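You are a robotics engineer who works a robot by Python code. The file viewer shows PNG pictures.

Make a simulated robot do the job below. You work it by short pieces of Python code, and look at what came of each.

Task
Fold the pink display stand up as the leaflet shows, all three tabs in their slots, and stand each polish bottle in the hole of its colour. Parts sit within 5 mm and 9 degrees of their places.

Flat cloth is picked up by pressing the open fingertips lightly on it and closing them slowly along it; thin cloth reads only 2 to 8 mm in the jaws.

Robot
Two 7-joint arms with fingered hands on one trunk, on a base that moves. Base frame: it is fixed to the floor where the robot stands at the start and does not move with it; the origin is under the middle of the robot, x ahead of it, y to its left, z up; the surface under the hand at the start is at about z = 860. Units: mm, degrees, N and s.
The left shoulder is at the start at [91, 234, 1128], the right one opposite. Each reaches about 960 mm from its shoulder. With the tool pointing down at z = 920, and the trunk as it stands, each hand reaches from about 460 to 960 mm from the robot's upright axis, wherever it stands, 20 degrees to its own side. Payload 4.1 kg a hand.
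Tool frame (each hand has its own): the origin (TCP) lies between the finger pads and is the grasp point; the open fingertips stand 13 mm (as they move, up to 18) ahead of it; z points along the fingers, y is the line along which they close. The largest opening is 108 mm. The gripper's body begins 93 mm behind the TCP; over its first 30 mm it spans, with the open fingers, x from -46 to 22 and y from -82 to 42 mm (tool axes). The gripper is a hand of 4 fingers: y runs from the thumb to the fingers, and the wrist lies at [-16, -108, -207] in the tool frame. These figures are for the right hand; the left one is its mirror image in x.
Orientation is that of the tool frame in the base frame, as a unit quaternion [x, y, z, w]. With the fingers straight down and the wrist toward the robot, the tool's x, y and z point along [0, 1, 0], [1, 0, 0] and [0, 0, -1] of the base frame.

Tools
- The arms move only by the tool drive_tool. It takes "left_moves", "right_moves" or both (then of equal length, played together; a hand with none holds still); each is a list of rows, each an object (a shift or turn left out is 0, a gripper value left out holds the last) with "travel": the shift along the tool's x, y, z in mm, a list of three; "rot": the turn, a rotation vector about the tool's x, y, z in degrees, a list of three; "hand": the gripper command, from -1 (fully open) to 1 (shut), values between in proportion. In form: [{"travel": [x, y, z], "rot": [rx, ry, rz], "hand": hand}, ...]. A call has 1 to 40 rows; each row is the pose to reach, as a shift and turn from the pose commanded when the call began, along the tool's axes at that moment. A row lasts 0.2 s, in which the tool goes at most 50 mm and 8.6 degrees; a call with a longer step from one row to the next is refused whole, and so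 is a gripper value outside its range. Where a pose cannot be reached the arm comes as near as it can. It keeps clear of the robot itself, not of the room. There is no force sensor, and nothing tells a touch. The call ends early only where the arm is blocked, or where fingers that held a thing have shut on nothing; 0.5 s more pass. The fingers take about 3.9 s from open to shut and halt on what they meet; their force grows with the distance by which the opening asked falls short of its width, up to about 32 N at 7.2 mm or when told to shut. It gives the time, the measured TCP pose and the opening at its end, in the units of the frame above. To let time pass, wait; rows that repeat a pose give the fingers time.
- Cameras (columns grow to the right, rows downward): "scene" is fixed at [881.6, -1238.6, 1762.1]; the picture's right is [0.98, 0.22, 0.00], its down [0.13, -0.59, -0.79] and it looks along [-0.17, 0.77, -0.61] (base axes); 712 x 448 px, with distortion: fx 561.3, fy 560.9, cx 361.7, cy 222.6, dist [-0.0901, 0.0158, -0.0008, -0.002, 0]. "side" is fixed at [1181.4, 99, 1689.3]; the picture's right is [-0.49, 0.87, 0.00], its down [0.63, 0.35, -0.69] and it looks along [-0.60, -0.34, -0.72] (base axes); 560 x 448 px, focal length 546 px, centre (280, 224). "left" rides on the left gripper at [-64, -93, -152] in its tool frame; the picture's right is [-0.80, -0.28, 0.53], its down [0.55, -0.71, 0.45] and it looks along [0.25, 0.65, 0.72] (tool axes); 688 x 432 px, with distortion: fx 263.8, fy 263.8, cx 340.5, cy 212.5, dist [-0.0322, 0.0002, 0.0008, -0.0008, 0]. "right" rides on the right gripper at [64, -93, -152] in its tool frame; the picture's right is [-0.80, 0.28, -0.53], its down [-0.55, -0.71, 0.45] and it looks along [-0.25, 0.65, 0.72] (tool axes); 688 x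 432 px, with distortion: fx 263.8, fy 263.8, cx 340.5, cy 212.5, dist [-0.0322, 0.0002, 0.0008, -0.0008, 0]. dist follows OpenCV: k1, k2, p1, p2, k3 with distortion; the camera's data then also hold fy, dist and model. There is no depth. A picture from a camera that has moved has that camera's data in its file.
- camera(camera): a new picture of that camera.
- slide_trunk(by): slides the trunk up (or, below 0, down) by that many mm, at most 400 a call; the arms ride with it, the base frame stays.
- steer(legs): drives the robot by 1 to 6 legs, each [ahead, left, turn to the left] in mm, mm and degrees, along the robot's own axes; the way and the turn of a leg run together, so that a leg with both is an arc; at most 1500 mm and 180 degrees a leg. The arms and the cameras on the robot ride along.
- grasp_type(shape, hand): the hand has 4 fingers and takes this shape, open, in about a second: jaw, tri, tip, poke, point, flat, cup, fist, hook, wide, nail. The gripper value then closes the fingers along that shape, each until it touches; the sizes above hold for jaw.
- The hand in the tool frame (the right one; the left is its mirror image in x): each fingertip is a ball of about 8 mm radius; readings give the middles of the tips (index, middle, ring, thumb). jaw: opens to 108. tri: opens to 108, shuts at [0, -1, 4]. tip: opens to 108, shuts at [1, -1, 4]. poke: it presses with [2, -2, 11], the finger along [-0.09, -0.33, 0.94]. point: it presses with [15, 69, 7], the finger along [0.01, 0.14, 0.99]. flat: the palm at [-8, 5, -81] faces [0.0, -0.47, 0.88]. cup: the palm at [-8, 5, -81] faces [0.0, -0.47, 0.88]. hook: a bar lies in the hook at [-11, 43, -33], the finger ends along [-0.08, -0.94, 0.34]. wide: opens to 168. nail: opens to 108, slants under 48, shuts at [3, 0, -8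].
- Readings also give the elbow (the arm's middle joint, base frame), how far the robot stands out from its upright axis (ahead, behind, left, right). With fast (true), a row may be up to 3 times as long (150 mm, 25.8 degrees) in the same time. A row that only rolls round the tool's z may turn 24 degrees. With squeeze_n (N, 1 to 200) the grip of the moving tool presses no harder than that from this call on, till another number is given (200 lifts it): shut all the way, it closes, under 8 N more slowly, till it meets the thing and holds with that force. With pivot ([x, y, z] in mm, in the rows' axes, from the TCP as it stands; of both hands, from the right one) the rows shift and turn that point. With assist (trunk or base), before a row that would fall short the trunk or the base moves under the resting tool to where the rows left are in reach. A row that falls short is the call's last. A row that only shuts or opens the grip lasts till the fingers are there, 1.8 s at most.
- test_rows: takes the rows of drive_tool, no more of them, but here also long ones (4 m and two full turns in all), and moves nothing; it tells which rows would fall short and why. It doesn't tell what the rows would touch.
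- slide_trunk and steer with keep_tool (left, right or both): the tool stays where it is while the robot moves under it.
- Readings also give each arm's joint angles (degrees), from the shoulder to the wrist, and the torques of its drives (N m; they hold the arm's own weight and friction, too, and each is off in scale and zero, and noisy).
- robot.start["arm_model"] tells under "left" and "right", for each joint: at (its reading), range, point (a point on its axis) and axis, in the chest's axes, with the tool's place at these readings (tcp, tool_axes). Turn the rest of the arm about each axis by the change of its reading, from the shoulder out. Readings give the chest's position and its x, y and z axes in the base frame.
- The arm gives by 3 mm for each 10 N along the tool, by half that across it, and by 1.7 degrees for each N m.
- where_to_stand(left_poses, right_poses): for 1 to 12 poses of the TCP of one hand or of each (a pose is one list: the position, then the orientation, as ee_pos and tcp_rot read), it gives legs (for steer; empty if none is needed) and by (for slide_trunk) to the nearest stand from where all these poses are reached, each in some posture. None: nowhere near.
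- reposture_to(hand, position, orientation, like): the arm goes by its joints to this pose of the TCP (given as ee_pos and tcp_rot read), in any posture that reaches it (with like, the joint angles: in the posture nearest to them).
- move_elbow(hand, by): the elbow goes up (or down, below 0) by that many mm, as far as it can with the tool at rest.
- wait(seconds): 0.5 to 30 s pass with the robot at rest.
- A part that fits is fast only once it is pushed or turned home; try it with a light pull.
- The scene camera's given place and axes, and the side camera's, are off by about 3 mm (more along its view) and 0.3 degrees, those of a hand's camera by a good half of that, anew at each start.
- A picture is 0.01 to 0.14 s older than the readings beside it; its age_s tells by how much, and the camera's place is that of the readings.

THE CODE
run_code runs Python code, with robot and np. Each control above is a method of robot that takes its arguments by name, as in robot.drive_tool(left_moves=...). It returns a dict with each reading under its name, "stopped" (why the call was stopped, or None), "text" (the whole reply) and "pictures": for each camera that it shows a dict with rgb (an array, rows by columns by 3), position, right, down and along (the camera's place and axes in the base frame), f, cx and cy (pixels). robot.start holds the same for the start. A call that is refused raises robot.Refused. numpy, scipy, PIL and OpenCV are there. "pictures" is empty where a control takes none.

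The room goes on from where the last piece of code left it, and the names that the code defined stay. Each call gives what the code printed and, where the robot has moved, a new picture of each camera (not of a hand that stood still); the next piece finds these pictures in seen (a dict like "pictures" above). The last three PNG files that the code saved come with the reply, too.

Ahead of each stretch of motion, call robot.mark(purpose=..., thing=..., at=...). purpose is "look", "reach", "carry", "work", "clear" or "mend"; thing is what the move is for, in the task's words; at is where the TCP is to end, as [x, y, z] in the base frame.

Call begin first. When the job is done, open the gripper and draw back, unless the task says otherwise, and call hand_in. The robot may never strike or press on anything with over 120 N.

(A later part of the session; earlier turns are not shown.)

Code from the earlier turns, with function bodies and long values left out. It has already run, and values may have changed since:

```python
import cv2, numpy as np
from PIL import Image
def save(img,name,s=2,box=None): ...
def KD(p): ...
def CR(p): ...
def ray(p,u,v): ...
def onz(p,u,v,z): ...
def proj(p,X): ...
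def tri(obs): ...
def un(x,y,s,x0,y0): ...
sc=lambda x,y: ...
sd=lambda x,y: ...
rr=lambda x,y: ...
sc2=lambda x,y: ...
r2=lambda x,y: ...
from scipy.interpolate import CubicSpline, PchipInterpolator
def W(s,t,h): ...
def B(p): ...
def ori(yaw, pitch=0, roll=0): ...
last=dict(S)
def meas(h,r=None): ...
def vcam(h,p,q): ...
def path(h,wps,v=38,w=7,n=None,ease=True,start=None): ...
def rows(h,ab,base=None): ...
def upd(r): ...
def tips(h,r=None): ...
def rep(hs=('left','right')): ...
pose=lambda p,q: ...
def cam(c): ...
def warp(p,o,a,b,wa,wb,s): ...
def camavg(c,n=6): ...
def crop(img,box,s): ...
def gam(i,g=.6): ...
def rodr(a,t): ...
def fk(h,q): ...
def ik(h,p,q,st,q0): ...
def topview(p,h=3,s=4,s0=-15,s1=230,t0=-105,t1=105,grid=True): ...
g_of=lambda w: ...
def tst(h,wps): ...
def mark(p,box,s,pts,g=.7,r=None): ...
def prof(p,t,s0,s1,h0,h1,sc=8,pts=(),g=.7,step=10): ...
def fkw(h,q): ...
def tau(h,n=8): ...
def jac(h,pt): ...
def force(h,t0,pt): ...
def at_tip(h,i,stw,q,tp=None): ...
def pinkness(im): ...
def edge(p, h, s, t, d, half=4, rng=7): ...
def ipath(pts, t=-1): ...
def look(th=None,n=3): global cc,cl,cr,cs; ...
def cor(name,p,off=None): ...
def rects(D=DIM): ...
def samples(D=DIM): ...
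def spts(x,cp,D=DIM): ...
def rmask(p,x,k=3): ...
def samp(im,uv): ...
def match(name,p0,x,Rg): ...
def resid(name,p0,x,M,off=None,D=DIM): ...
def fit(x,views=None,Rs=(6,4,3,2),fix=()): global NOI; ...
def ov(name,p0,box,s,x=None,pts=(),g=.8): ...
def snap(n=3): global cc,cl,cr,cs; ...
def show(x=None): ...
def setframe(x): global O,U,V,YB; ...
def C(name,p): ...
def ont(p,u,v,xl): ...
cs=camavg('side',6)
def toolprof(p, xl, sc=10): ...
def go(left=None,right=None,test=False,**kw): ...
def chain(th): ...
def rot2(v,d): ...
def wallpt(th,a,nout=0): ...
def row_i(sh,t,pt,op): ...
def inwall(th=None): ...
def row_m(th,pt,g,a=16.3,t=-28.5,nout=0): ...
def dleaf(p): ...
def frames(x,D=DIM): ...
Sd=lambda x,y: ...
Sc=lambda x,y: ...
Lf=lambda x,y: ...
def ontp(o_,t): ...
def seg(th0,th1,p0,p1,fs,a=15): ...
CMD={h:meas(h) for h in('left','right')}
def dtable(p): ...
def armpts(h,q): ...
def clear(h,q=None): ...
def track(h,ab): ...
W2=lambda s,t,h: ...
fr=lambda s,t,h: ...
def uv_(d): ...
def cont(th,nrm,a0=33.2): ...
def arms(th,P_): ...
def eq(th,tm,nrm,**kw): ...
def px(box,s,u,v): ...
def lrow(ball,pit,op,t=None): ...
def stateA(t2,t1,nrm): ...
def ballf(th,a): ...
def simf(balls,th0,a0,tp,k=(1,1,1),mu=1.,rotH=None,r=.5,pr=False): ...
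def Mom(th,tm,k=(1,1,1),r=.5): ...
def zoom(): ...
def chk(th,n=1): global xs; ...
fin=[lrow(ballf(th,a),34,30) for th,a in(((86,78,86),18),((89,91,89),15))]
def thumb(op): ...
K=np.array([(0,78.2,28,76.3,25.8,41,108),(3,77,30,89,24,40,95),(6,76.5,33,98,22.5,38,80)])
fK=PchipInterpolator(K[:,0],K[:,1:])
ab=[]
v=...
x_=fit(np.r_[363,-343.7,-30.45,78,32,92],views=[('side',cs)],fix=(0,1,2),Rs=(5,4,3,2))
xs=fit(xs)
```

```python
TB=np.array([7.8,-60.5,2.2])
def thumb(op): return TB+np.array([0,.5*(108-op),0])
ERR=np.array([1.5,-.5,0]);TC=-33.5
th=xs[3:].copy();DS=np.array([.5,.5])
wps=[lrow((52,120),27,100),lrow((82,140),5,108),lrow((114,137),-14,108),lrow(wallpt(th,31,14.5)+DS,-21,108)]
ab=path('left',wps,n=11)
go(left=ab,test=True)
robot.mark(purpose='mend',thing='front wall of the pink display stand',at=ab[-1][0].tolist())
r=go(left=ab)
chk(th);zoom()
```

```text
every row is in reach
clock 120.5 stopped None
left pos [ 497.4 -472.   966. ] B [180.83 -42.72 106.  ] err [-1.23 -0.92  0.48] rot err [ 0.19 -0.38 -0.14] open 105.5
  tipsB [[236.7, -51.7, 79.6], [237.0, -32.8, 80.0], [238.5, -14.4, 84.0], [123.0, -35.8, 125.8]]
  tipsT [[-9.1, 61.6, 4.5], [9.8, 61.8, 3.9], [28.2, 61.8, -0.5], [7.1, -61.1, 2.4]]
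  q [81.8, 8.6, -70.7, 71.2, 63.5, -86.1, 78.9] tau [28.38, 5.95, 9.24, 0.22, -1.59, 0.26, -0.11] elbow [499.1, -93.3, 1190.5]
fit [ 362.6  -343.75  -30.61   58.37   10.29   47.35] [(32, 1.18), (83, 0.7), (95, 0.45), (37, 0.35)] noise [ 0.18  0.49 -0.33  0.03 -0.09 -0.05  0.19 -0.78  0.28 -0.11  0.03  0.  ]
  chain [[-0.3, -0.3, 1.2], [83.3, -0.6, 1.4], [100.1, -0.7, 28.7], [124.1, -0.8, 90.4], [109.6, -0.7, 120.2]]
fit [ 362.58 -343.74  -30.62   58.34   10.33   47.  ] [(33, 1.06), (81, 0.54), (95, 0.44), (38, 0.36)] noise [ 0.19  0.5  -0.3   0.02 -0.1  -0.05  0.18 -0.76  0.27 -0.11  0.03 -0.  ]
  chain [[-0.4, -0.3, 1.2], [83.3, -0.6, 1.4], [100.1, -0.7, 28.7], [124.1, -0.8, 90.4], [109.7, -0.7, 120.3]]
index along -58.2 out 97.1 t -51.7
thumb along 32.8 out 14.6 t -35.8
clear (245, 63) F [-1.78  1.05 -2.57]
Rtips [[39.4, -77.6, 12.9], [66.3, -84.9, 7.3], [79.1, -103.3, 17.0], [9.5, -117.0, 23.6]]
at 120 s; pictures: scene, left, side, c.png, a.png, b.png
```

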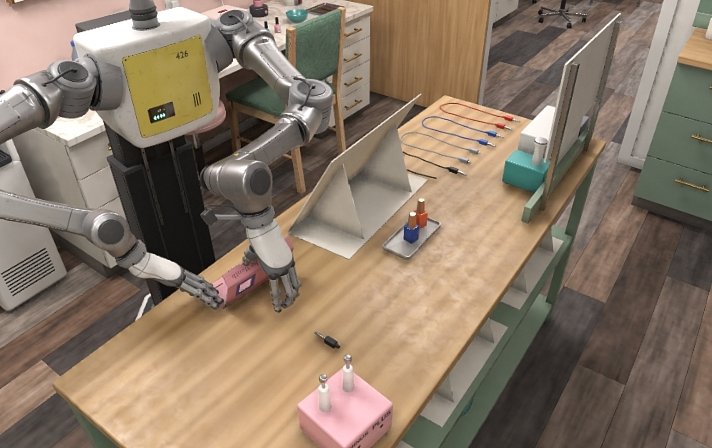

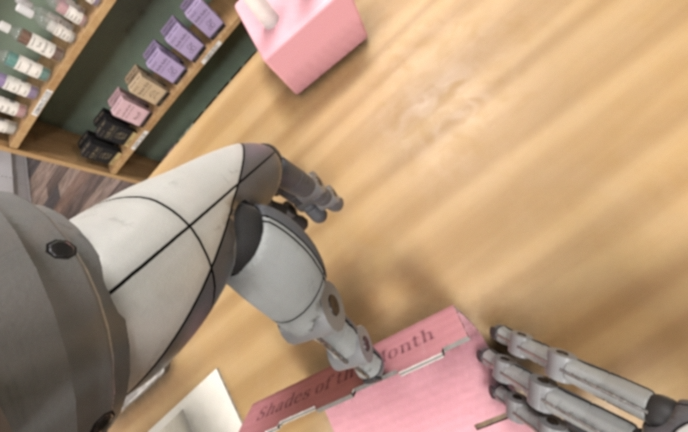

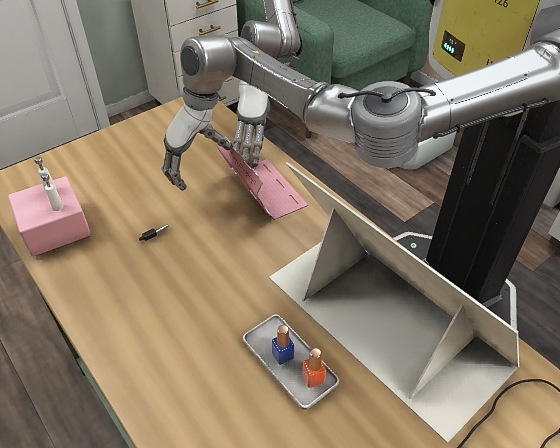

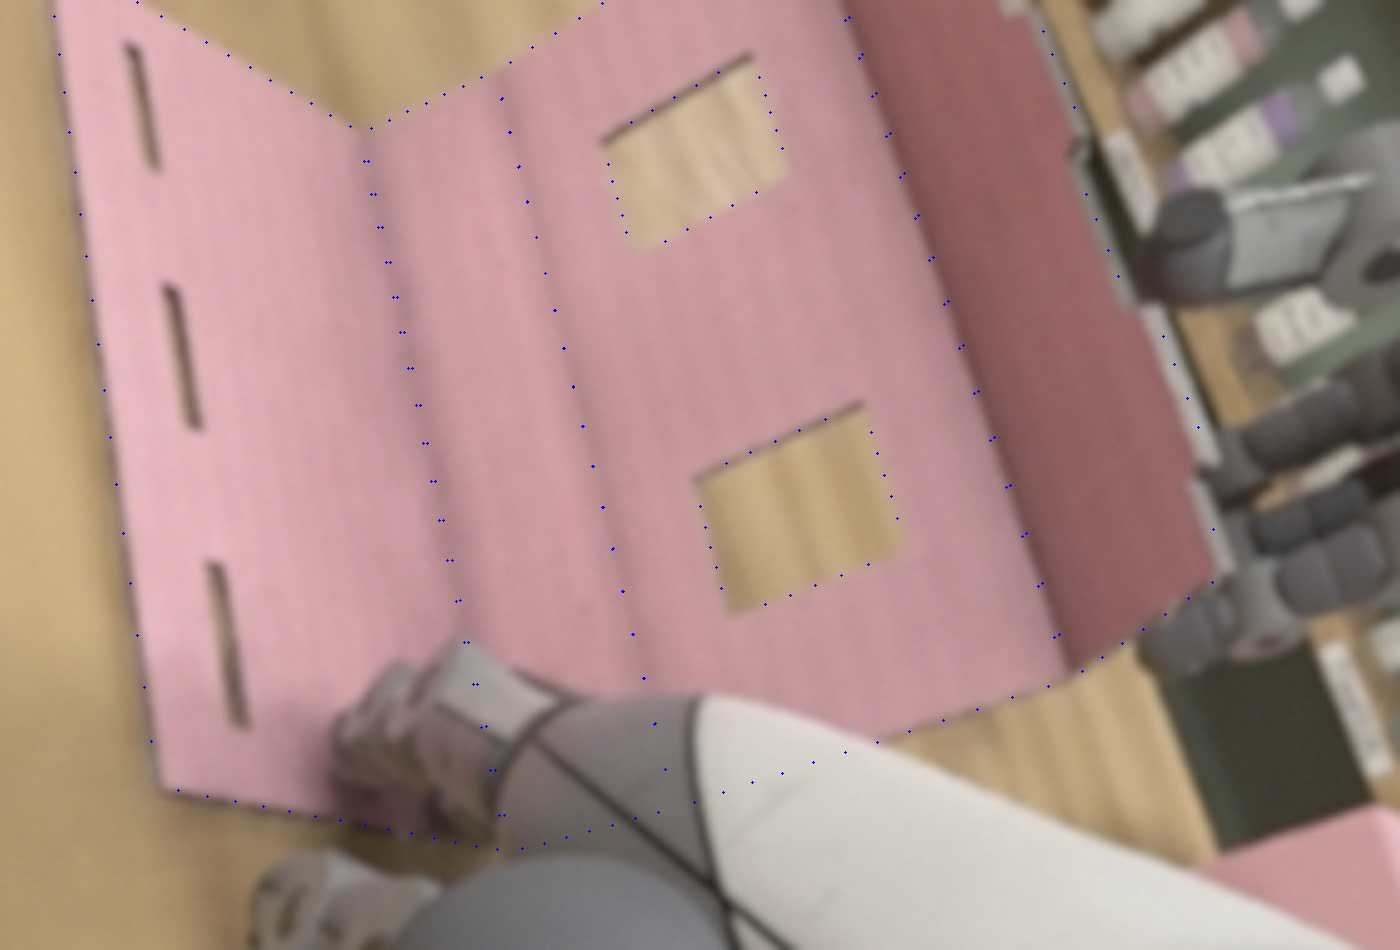

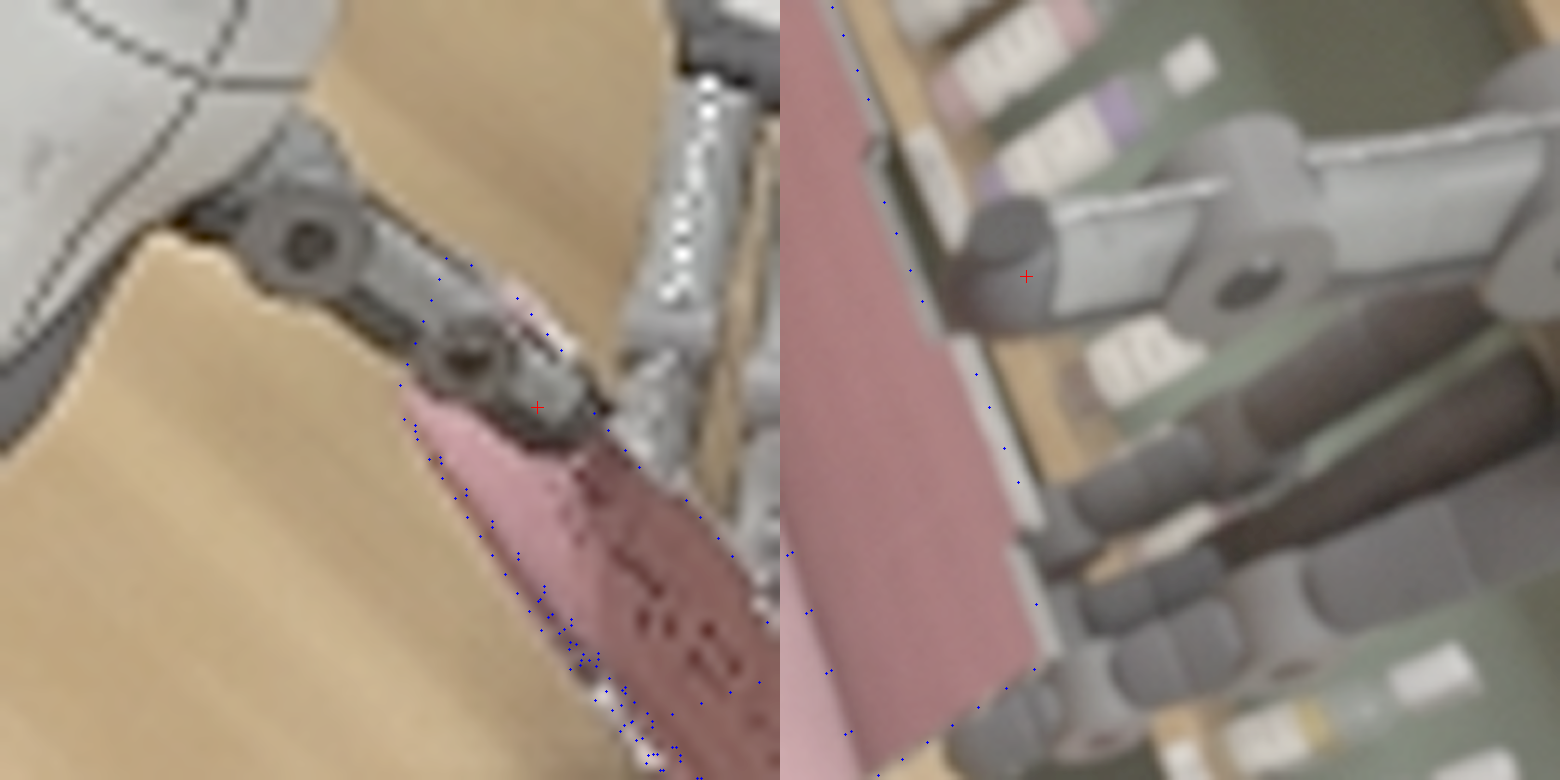

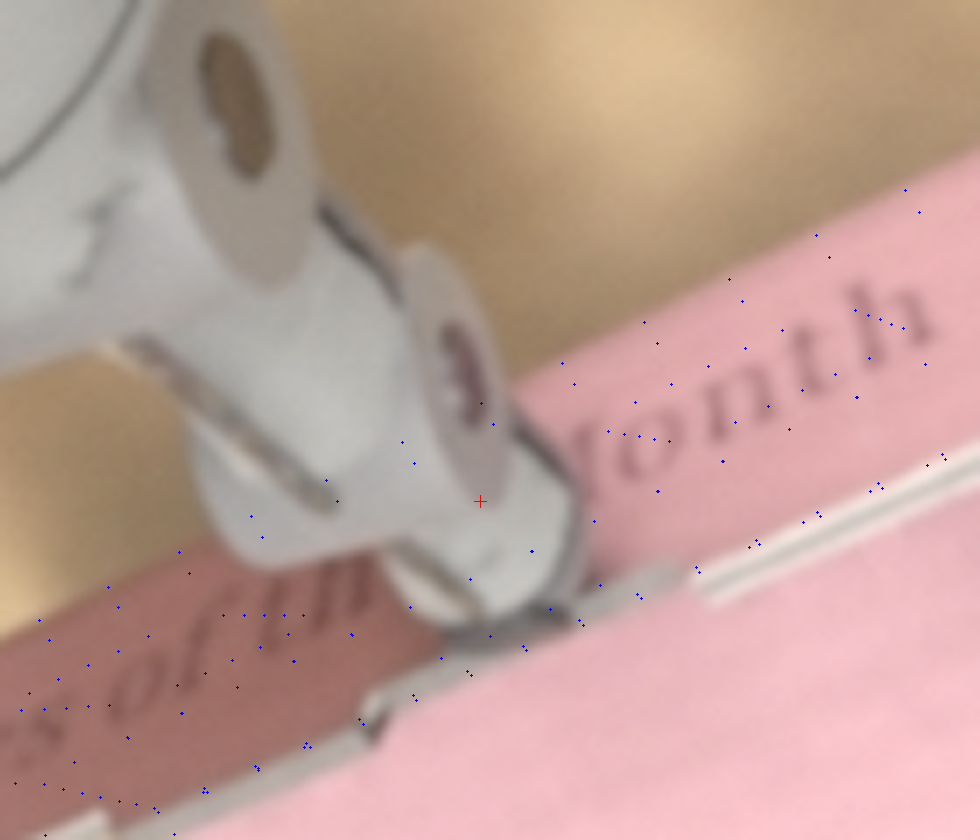

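```python
TB=np.array([7.1,-61.1,2.4]);ERR=np.array([1.3,.5,-.9]);TC=-35;th=xs[3:].copy()
ab=[lrow(wallpt(th,29.3,12.5)+[.2,0],-21,108),lrow(wallpt(th,27.8,9.3)+[.2,0],-20.5,108)]
K=np.array([(0,58.4,10.5,47,27.5,-20.5),(1,61,12,48,26.6,-18),(3,70,17,50,26,-4),(5,79,21,55,25.7,12),(7,85,25,64,25.3,27),(8,86.5,26.5,69,24.8,32),(9,87,27,72,24.5,34)])
fK=PchipInterpolator(K[:,0],K[:,1:])
for i in range(1,10):
    v=fK(i);ERR=np.array([1.3,.5,-.9])+i/9*np.array([1.3,-1.5,-.5]);ab.append(lrow(ballf(v[:3],v[3])+[.4,.1],v[4],108))
print(ballf(v[:3],v[3]))
robot.mark(purpose='work',thing='fold the pink display stand',at=ab[-1][0].tolist())
r=go(left=ab)
chk(v[:3]);zoom()
```

```text
[ 32.6  101.03]
clock 123.3 stopped None
left pos [ 411.7 -420.8  995.2] B [ 81.   -41.92 135.2 ] err [-3.92  1.18 -0.69] rot err [ 0.1   0.03 -0.06] open 102.7
  tipsB [[134.6, -51.0, 165.8], [134.5, -32.1, 166.4], [132.0, -13.7, 170.1], [33.1, -34.2, 100.3]]
  tipsT [[-9.1, 61.6, 4.5], [9.8, 61.8, 3.9], [28.2, 61.8, -0.5], [7.8, -59.2, 2.3]]
  q [81.1, 9.1, -98.3, 108.7, 10.7, -110.5, 119.7] tau [22.33, 3.72, 9.78, -0.74, -1.42, -0.24, 0.11] elbow [497.7, -88.5, 1170.7]
fit [ 363.58 -344.1   -30.71   86.94   24.66   75.73] [(88, 1.04), (88, 0.42), (74, 0.71), (45, 0.71)] noise [ 0.13 -1.62 -0.25 -0.07 -0.04  0.01  0.37 -1.01  0.33 -0.1  -0.05  0.03]
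  chain [[0.7, -0.1, 1.2], [84.4, -0.6, 1.5], [86.1, -0.6, 33.6], [61.5, -0.5, 95.2], [28.5, -0.3, 90.9]]
fit [ 363.62 -344.1   -30.73   86.99   24.58   75.8 ] [(86, 0.76), (88, 0.42), (76, 0.71), (45, 0.72)] noise [ 0.12 -1.64 -0.23 -0.07 -0.04  0.01  0.37 -1.01  0.3  -0.1  -0.05  0.03]
  chain [[0.7, -0.1, 1.2], [84.4, -0.6, 1.5], [86.1, -0.6, 33.6], [61.5, -0.4, 95.2], [28.6, -0.3, 90.9]]
index along -82.6 out 61.2 t -51.0
thumb along 26.5 out 9.2 t -34.2
clear (173, 67) F [-1.15 -1.    2.87]
Rtips [[39.2, -77.5, 12.9], [66.1, -84.7, 7.4], [78.9, -103.2, 17.0], [9.3, -116.8, 23.6]]
at 123 s; pictures: scene, left, side, c.png, a.png, b.png
```

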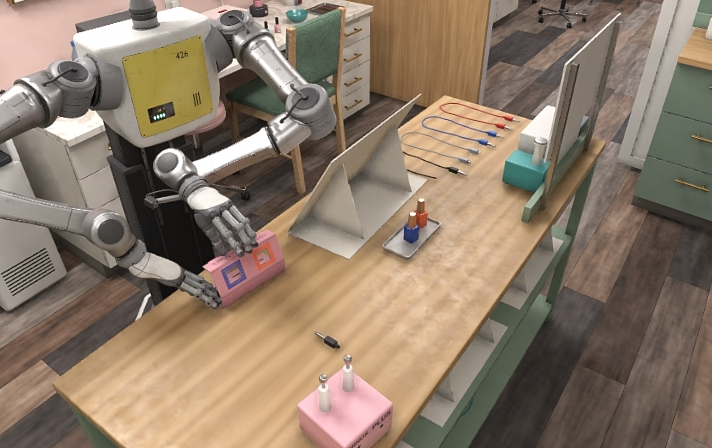

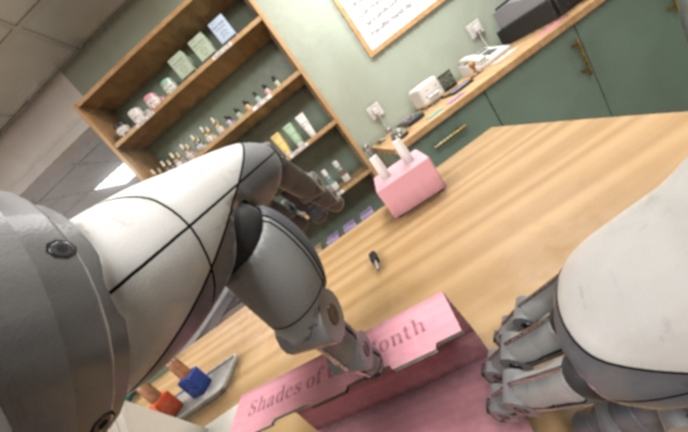

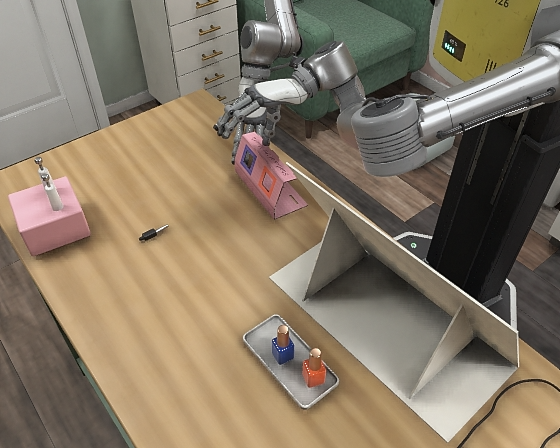

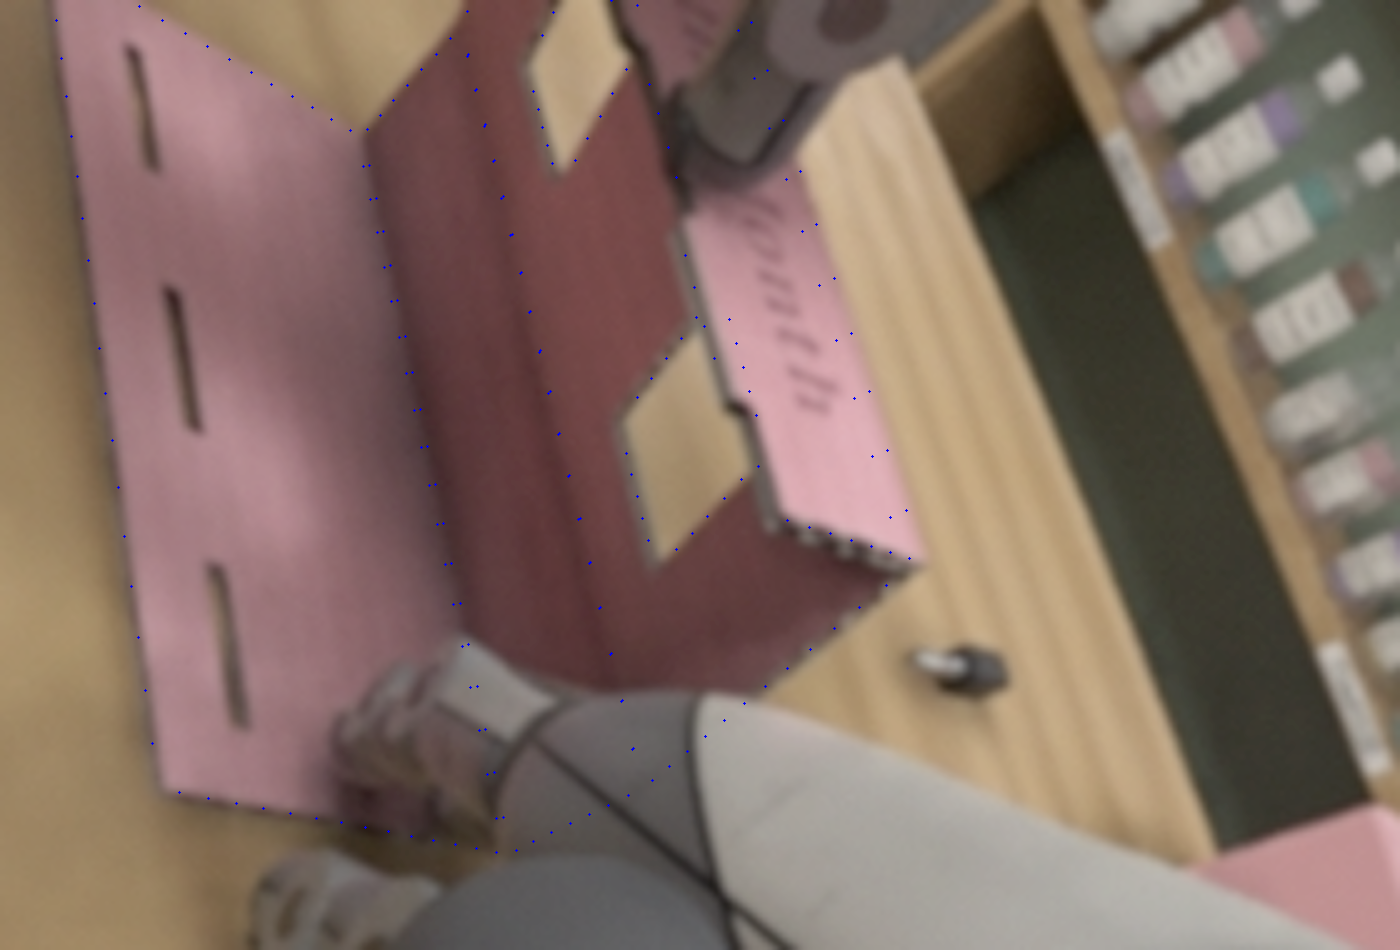

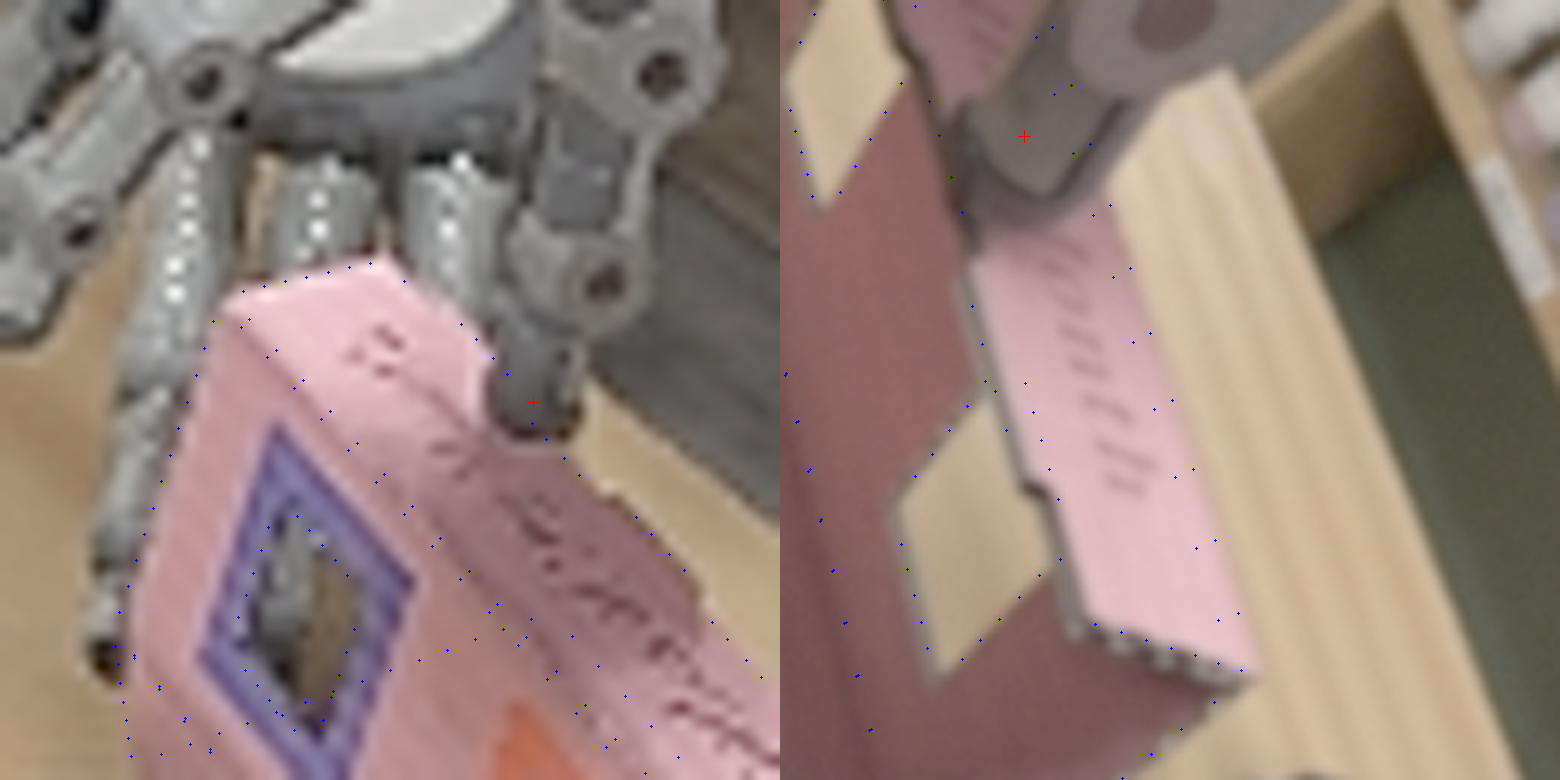

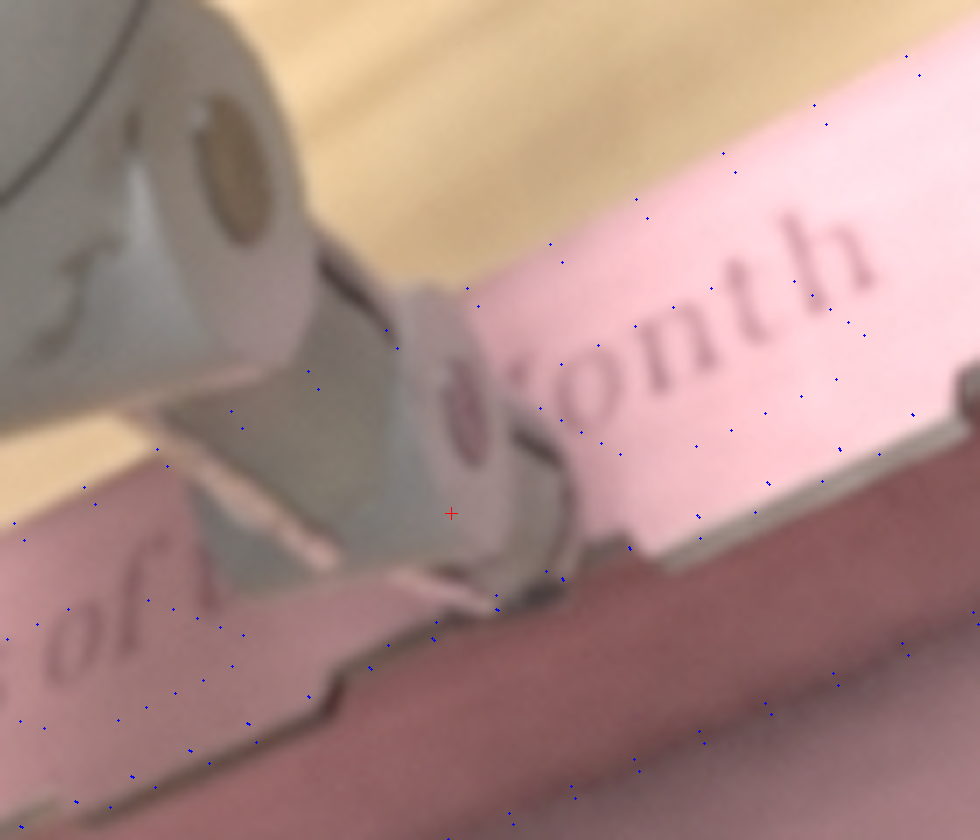

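```python
def seg_(K,n,off=(.8,.2)):
    """relative to the present command: rows that take the thumb from where it is along the model states"""
    global TB,ERR,TC
    TB=np.array(last['left_fingertips'][3]);pc,qc=CMD['left'];tb=B(tips('left')[3]);ERR=B(pc+qc.apply(TB))-tb;TC=tb[1]
    K=np.array(K,float);fK=PchipInterpolator(K[:,0],K[:,1:]);d0=tb[[0,2]]-ballf(K[0,1:4],K[0,4]);ab=[]
    for i in range(1,n+1):
        u=i/n;v=fK(u);b=ballf(v[:3],v[3])+d0*(1-u)+np.array(off)*u;ab.append(lrow(b,v[4],108))
    print('d0',d0,'ERR',ERR,'end',b);return ab,v
ab,v=seg_([(0,87,24.6,75.8,27,34),(.4,88,28,81,25,32),(.8,89,32.5,85,23,29.5),(1,89,34,86,22.5,29)],5)
robot.mark(purpose='work',thing='fold the pink display stand',at=ab[-1][0].tolist())
r=go(left=ab)
chk(v[:3]);zoom()
```

```text
d0 [ 0.64 -0.89] ERR [ 3.99 -1.12  0.61] end [24.01 86.77]
clock 124.7 stopped None
left pos [ 408.2 -418.5  979.7] B [ 76.82 -41.71 119.7 ] err [-1.85  1.39  1.61] rot err [ 0.4  -0.35 -0.13] open 102.3
  tipsB [[133.0, -50.7, 145.3], [133.0, -31.8, 145.8], [130.9, -13.4, 149.5], [26.3, -34.7, 89.6]]
  tipsT [[-9.1, 61.6, 4.5], [9.8, 61.8, 3.9], [28.2, 61.8, -0.5], [7.2, -58.7, 2.2]]
  q [79.2, 9.3, -96.3, 108.8, 13.5, -108.6, 118.7] tau [20.96, 3.92, 8.61, 0.47, -1.35, -0.12, -0.07] elbow [502.0, -87.0, 1160.7]
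fit [ 363.91 -344.34  -30.59   94.3    22.47   87.26] [(96, 0.96), (94, 0.57), (57, 0.83), (44, 0.91)] noise [-0.01 -0.77 -0.24 -0.1   0.   -0.05  0.66 -1.03  0.02 -0.09 -0.09  0.03]
  chain [[1.1, -0.2, 1.2], [84.8, -0.4, 1.6], [82.4, -0.4, 33.6], [52.2, -0.3, 92.7], [21.9, -0.2, 79.1]]
fit [ 363.88 -344.4   -30.6    94.26   22.51   87.23] [(92, 0.49), (94, 0.55), (57, 0.83), (44, 0.9)] noise [ 0.02 -0.79 -0.24 -0.1   0.   -0.05  0.66 -0.96  0.03 -0.09 -0.09  0.03]
  chain [[1.1, -0.2, 1.2], [84.8, -0.5, 1.6], [82.4, -0.5, 33.6], [52.3, -0.4, 92.7], [21.9, -0.3, 79.2]]
index along -96.5 out 15.3 t -50.7
thumb along 23.6 out 7.8 t -34.7
clear (176, 63) F [-1.24 -1.47  4.42]
Rtips [[39.2, -77.6, 12.9], [66.1, -84.9, 7.4], [78.9, -103.3, 17.0], [9.3, -117.0, 23.6]]
at 125 s; pictures: scene, left, side, c.png, a.png, b.png
```

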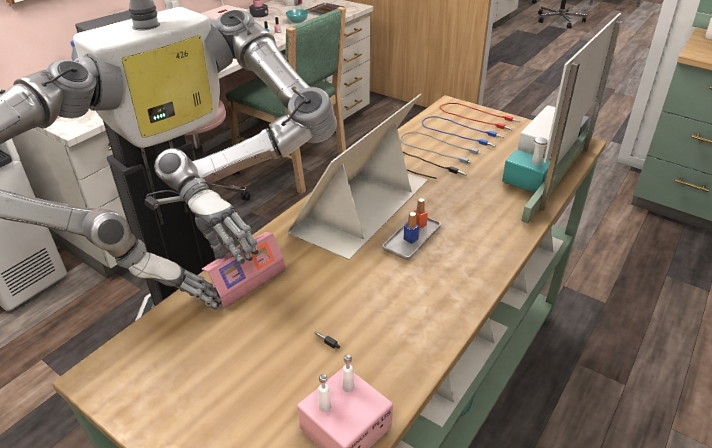

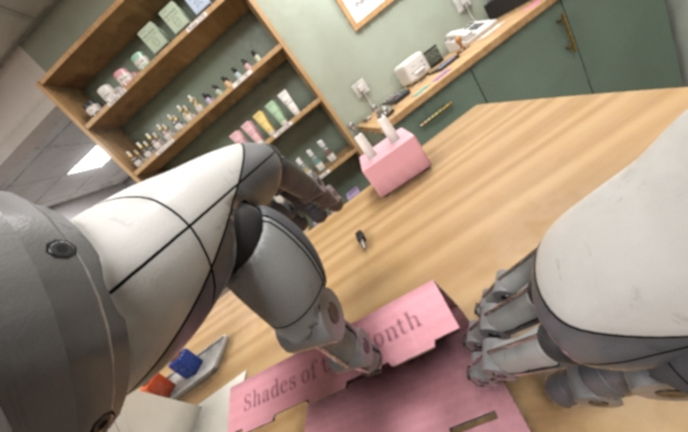

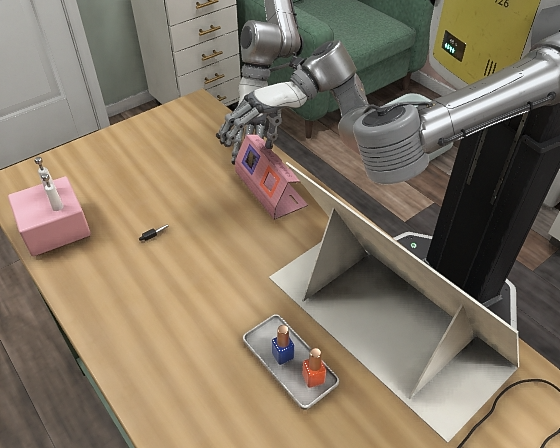

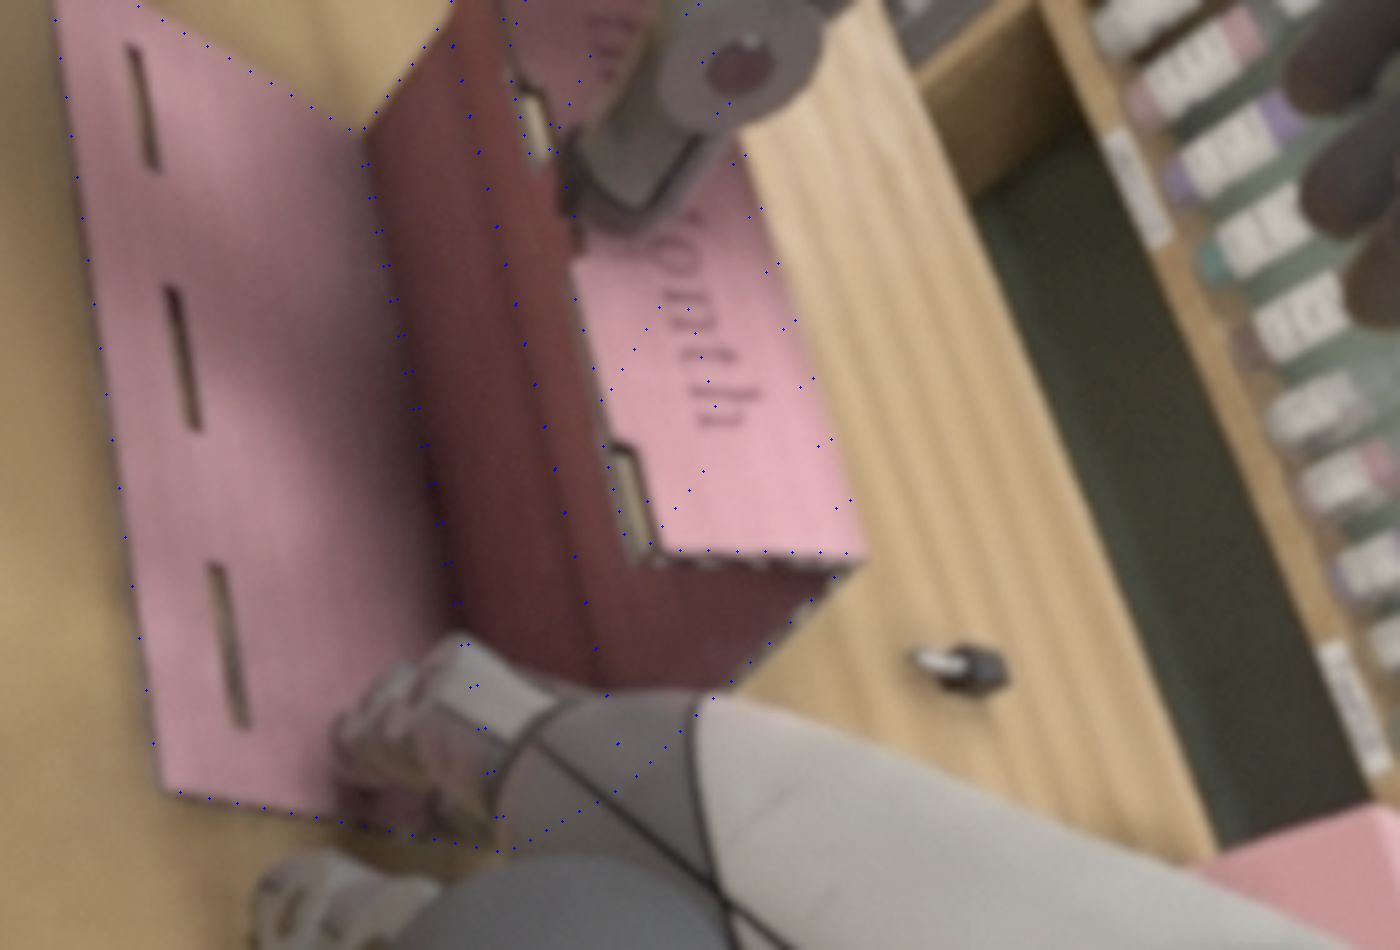

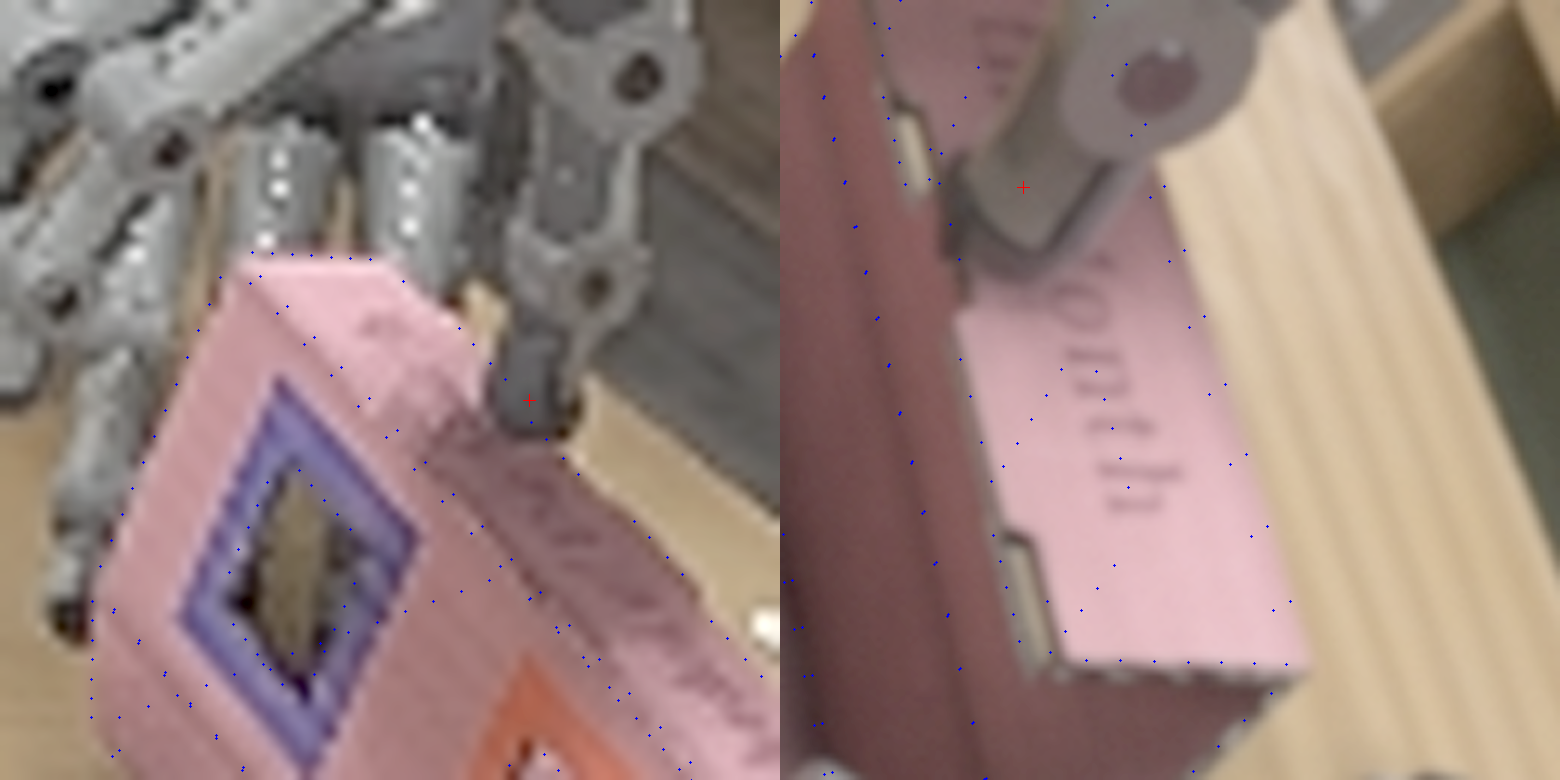

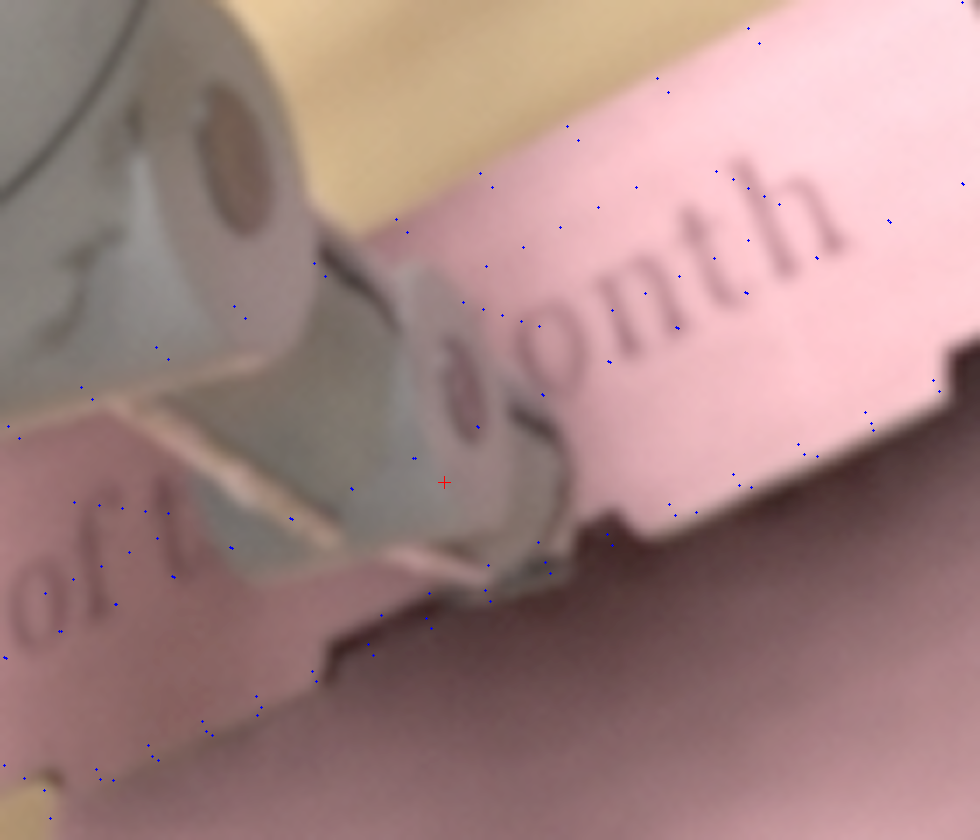

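```python
ab,v=seg_([(0,94.3,22.5,87.2,24.5,29),(.08,95,22.5,87,24,26),(.5,101,23,87.5,18.5,-2),(.92,107,24,87.5,13,-30),(1,107.5,24,87.5,12.7,-32)],11,off=(1.5,-1))
track('left',ab[1::3]);r=go(left=ab,test=True)
if r['text'].startswith('every'):
    robot.mark(purpose='work',thing='fold the pink display stand',at=ab[-1][0].tolist())
    r=go(left=ab)
    chk(v[:3]);zoom()
else: print(r['text'])
```

```text
d0 [ 1.81 -1.75] ERR [ 2.05 -1.25 -1.92] end [15.09 80.1 ]
[  78.   10.  -92.  108.   20. -104.  115.] [ 504.  -77. 1158.] clear table,leaf (189, 61) cam-leaf 342
[ 76.  12. -82. 103.  37. -97. 107.] [ 510.  -66. 1150.] clear table,leaf (206, 57) cam-leaf 333
[ 73.  11. -74.  94.  55. -93.  95.] [ 504.  -66. 1137.] clear table,leaf (193, 57) cam-leaf 323
[ 72.   8. -69.  85.  65. -93.  88.] [ 495.  -74. 1128.] clear table,leaf (185, 59) cam-leaf 318
every row is in reach
clock 127.4 stopped None
left pos [ 398.1 -414.6  910.3] B [ 66.13 -43.46  50.3 ] err [-1.95 -0.36  1.37] rot err [ 0.03 -0.19 -0.25] open 102.8
  tipsB [[116.0, -52.3, 13.8], [116.4, -33.4, 14.2], [118.6, -15.0, 17.9], [12.5, -37.1, 81.6]]
  tipsT [[-9.1, 61.6, 4.5], [9.8, 61.8, 3.9], [28.2, 61.8, -0.5], [6.6, -62.0, 1.9]]
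  q [73.6, 9.5, -71.0, 85.8, 67.0, -91.7, 89.1] tau [24.26, 4.28, 9.82, 0.3, -1.53, 0.22, -0.05] elbow [499.8, -72.9, 1134.8]
fit [ 363.97 -344.54  -30.64  108.27   22.19   77.37] [(69, 0.86), (82, 0.43), (43, 0.95), (57, 0.23)] noise [ 0.64  0.81  0.04  0.13 -0.14  0.03  0.66 -0.68  0.11 -0.08 -0.12 -0.03]
  chain [[1.2, -0.3, 1.2], [84.9, -0.7, 1.6], [74.8, -0.6, 32.1], [31.6, -0.4, 82.4], [2.3, -0.3, 66.9]]
fit [ 363.95 -344.56  -30.62  108.33   22.08   77.46] [(68, 0.77), (82, 0.43), (42, 0.65), (56, 0.23)] noise [ 0.65  0.79  0.04  0.13 -0.15  0.04  0.64 -0.66  0.1  -0.08 -0.13 -0.04]
  chain [[1.2, -0.3, 1.2], [84.9, -0.7, 1.6], [74.8, -0.6, 32.1], [31.6, -0.4, 82.4], [2.3, -0.3, 66.9]]
index along -43.9 out -100.2 t -52.3
thumb along 15.9 out 8.1 t -37.1
clear (194, 59) F [-0.59  0.29 -0.74]
Rtips [[39.3, -77.6, 12.9], [66.2, -84.9, 7.4], [79.0, -103.4, 17.0], [9.4, -117.0, 23.6]]
at 127 s; pictures: scene, left, side, c.png, a.png, b.png
```

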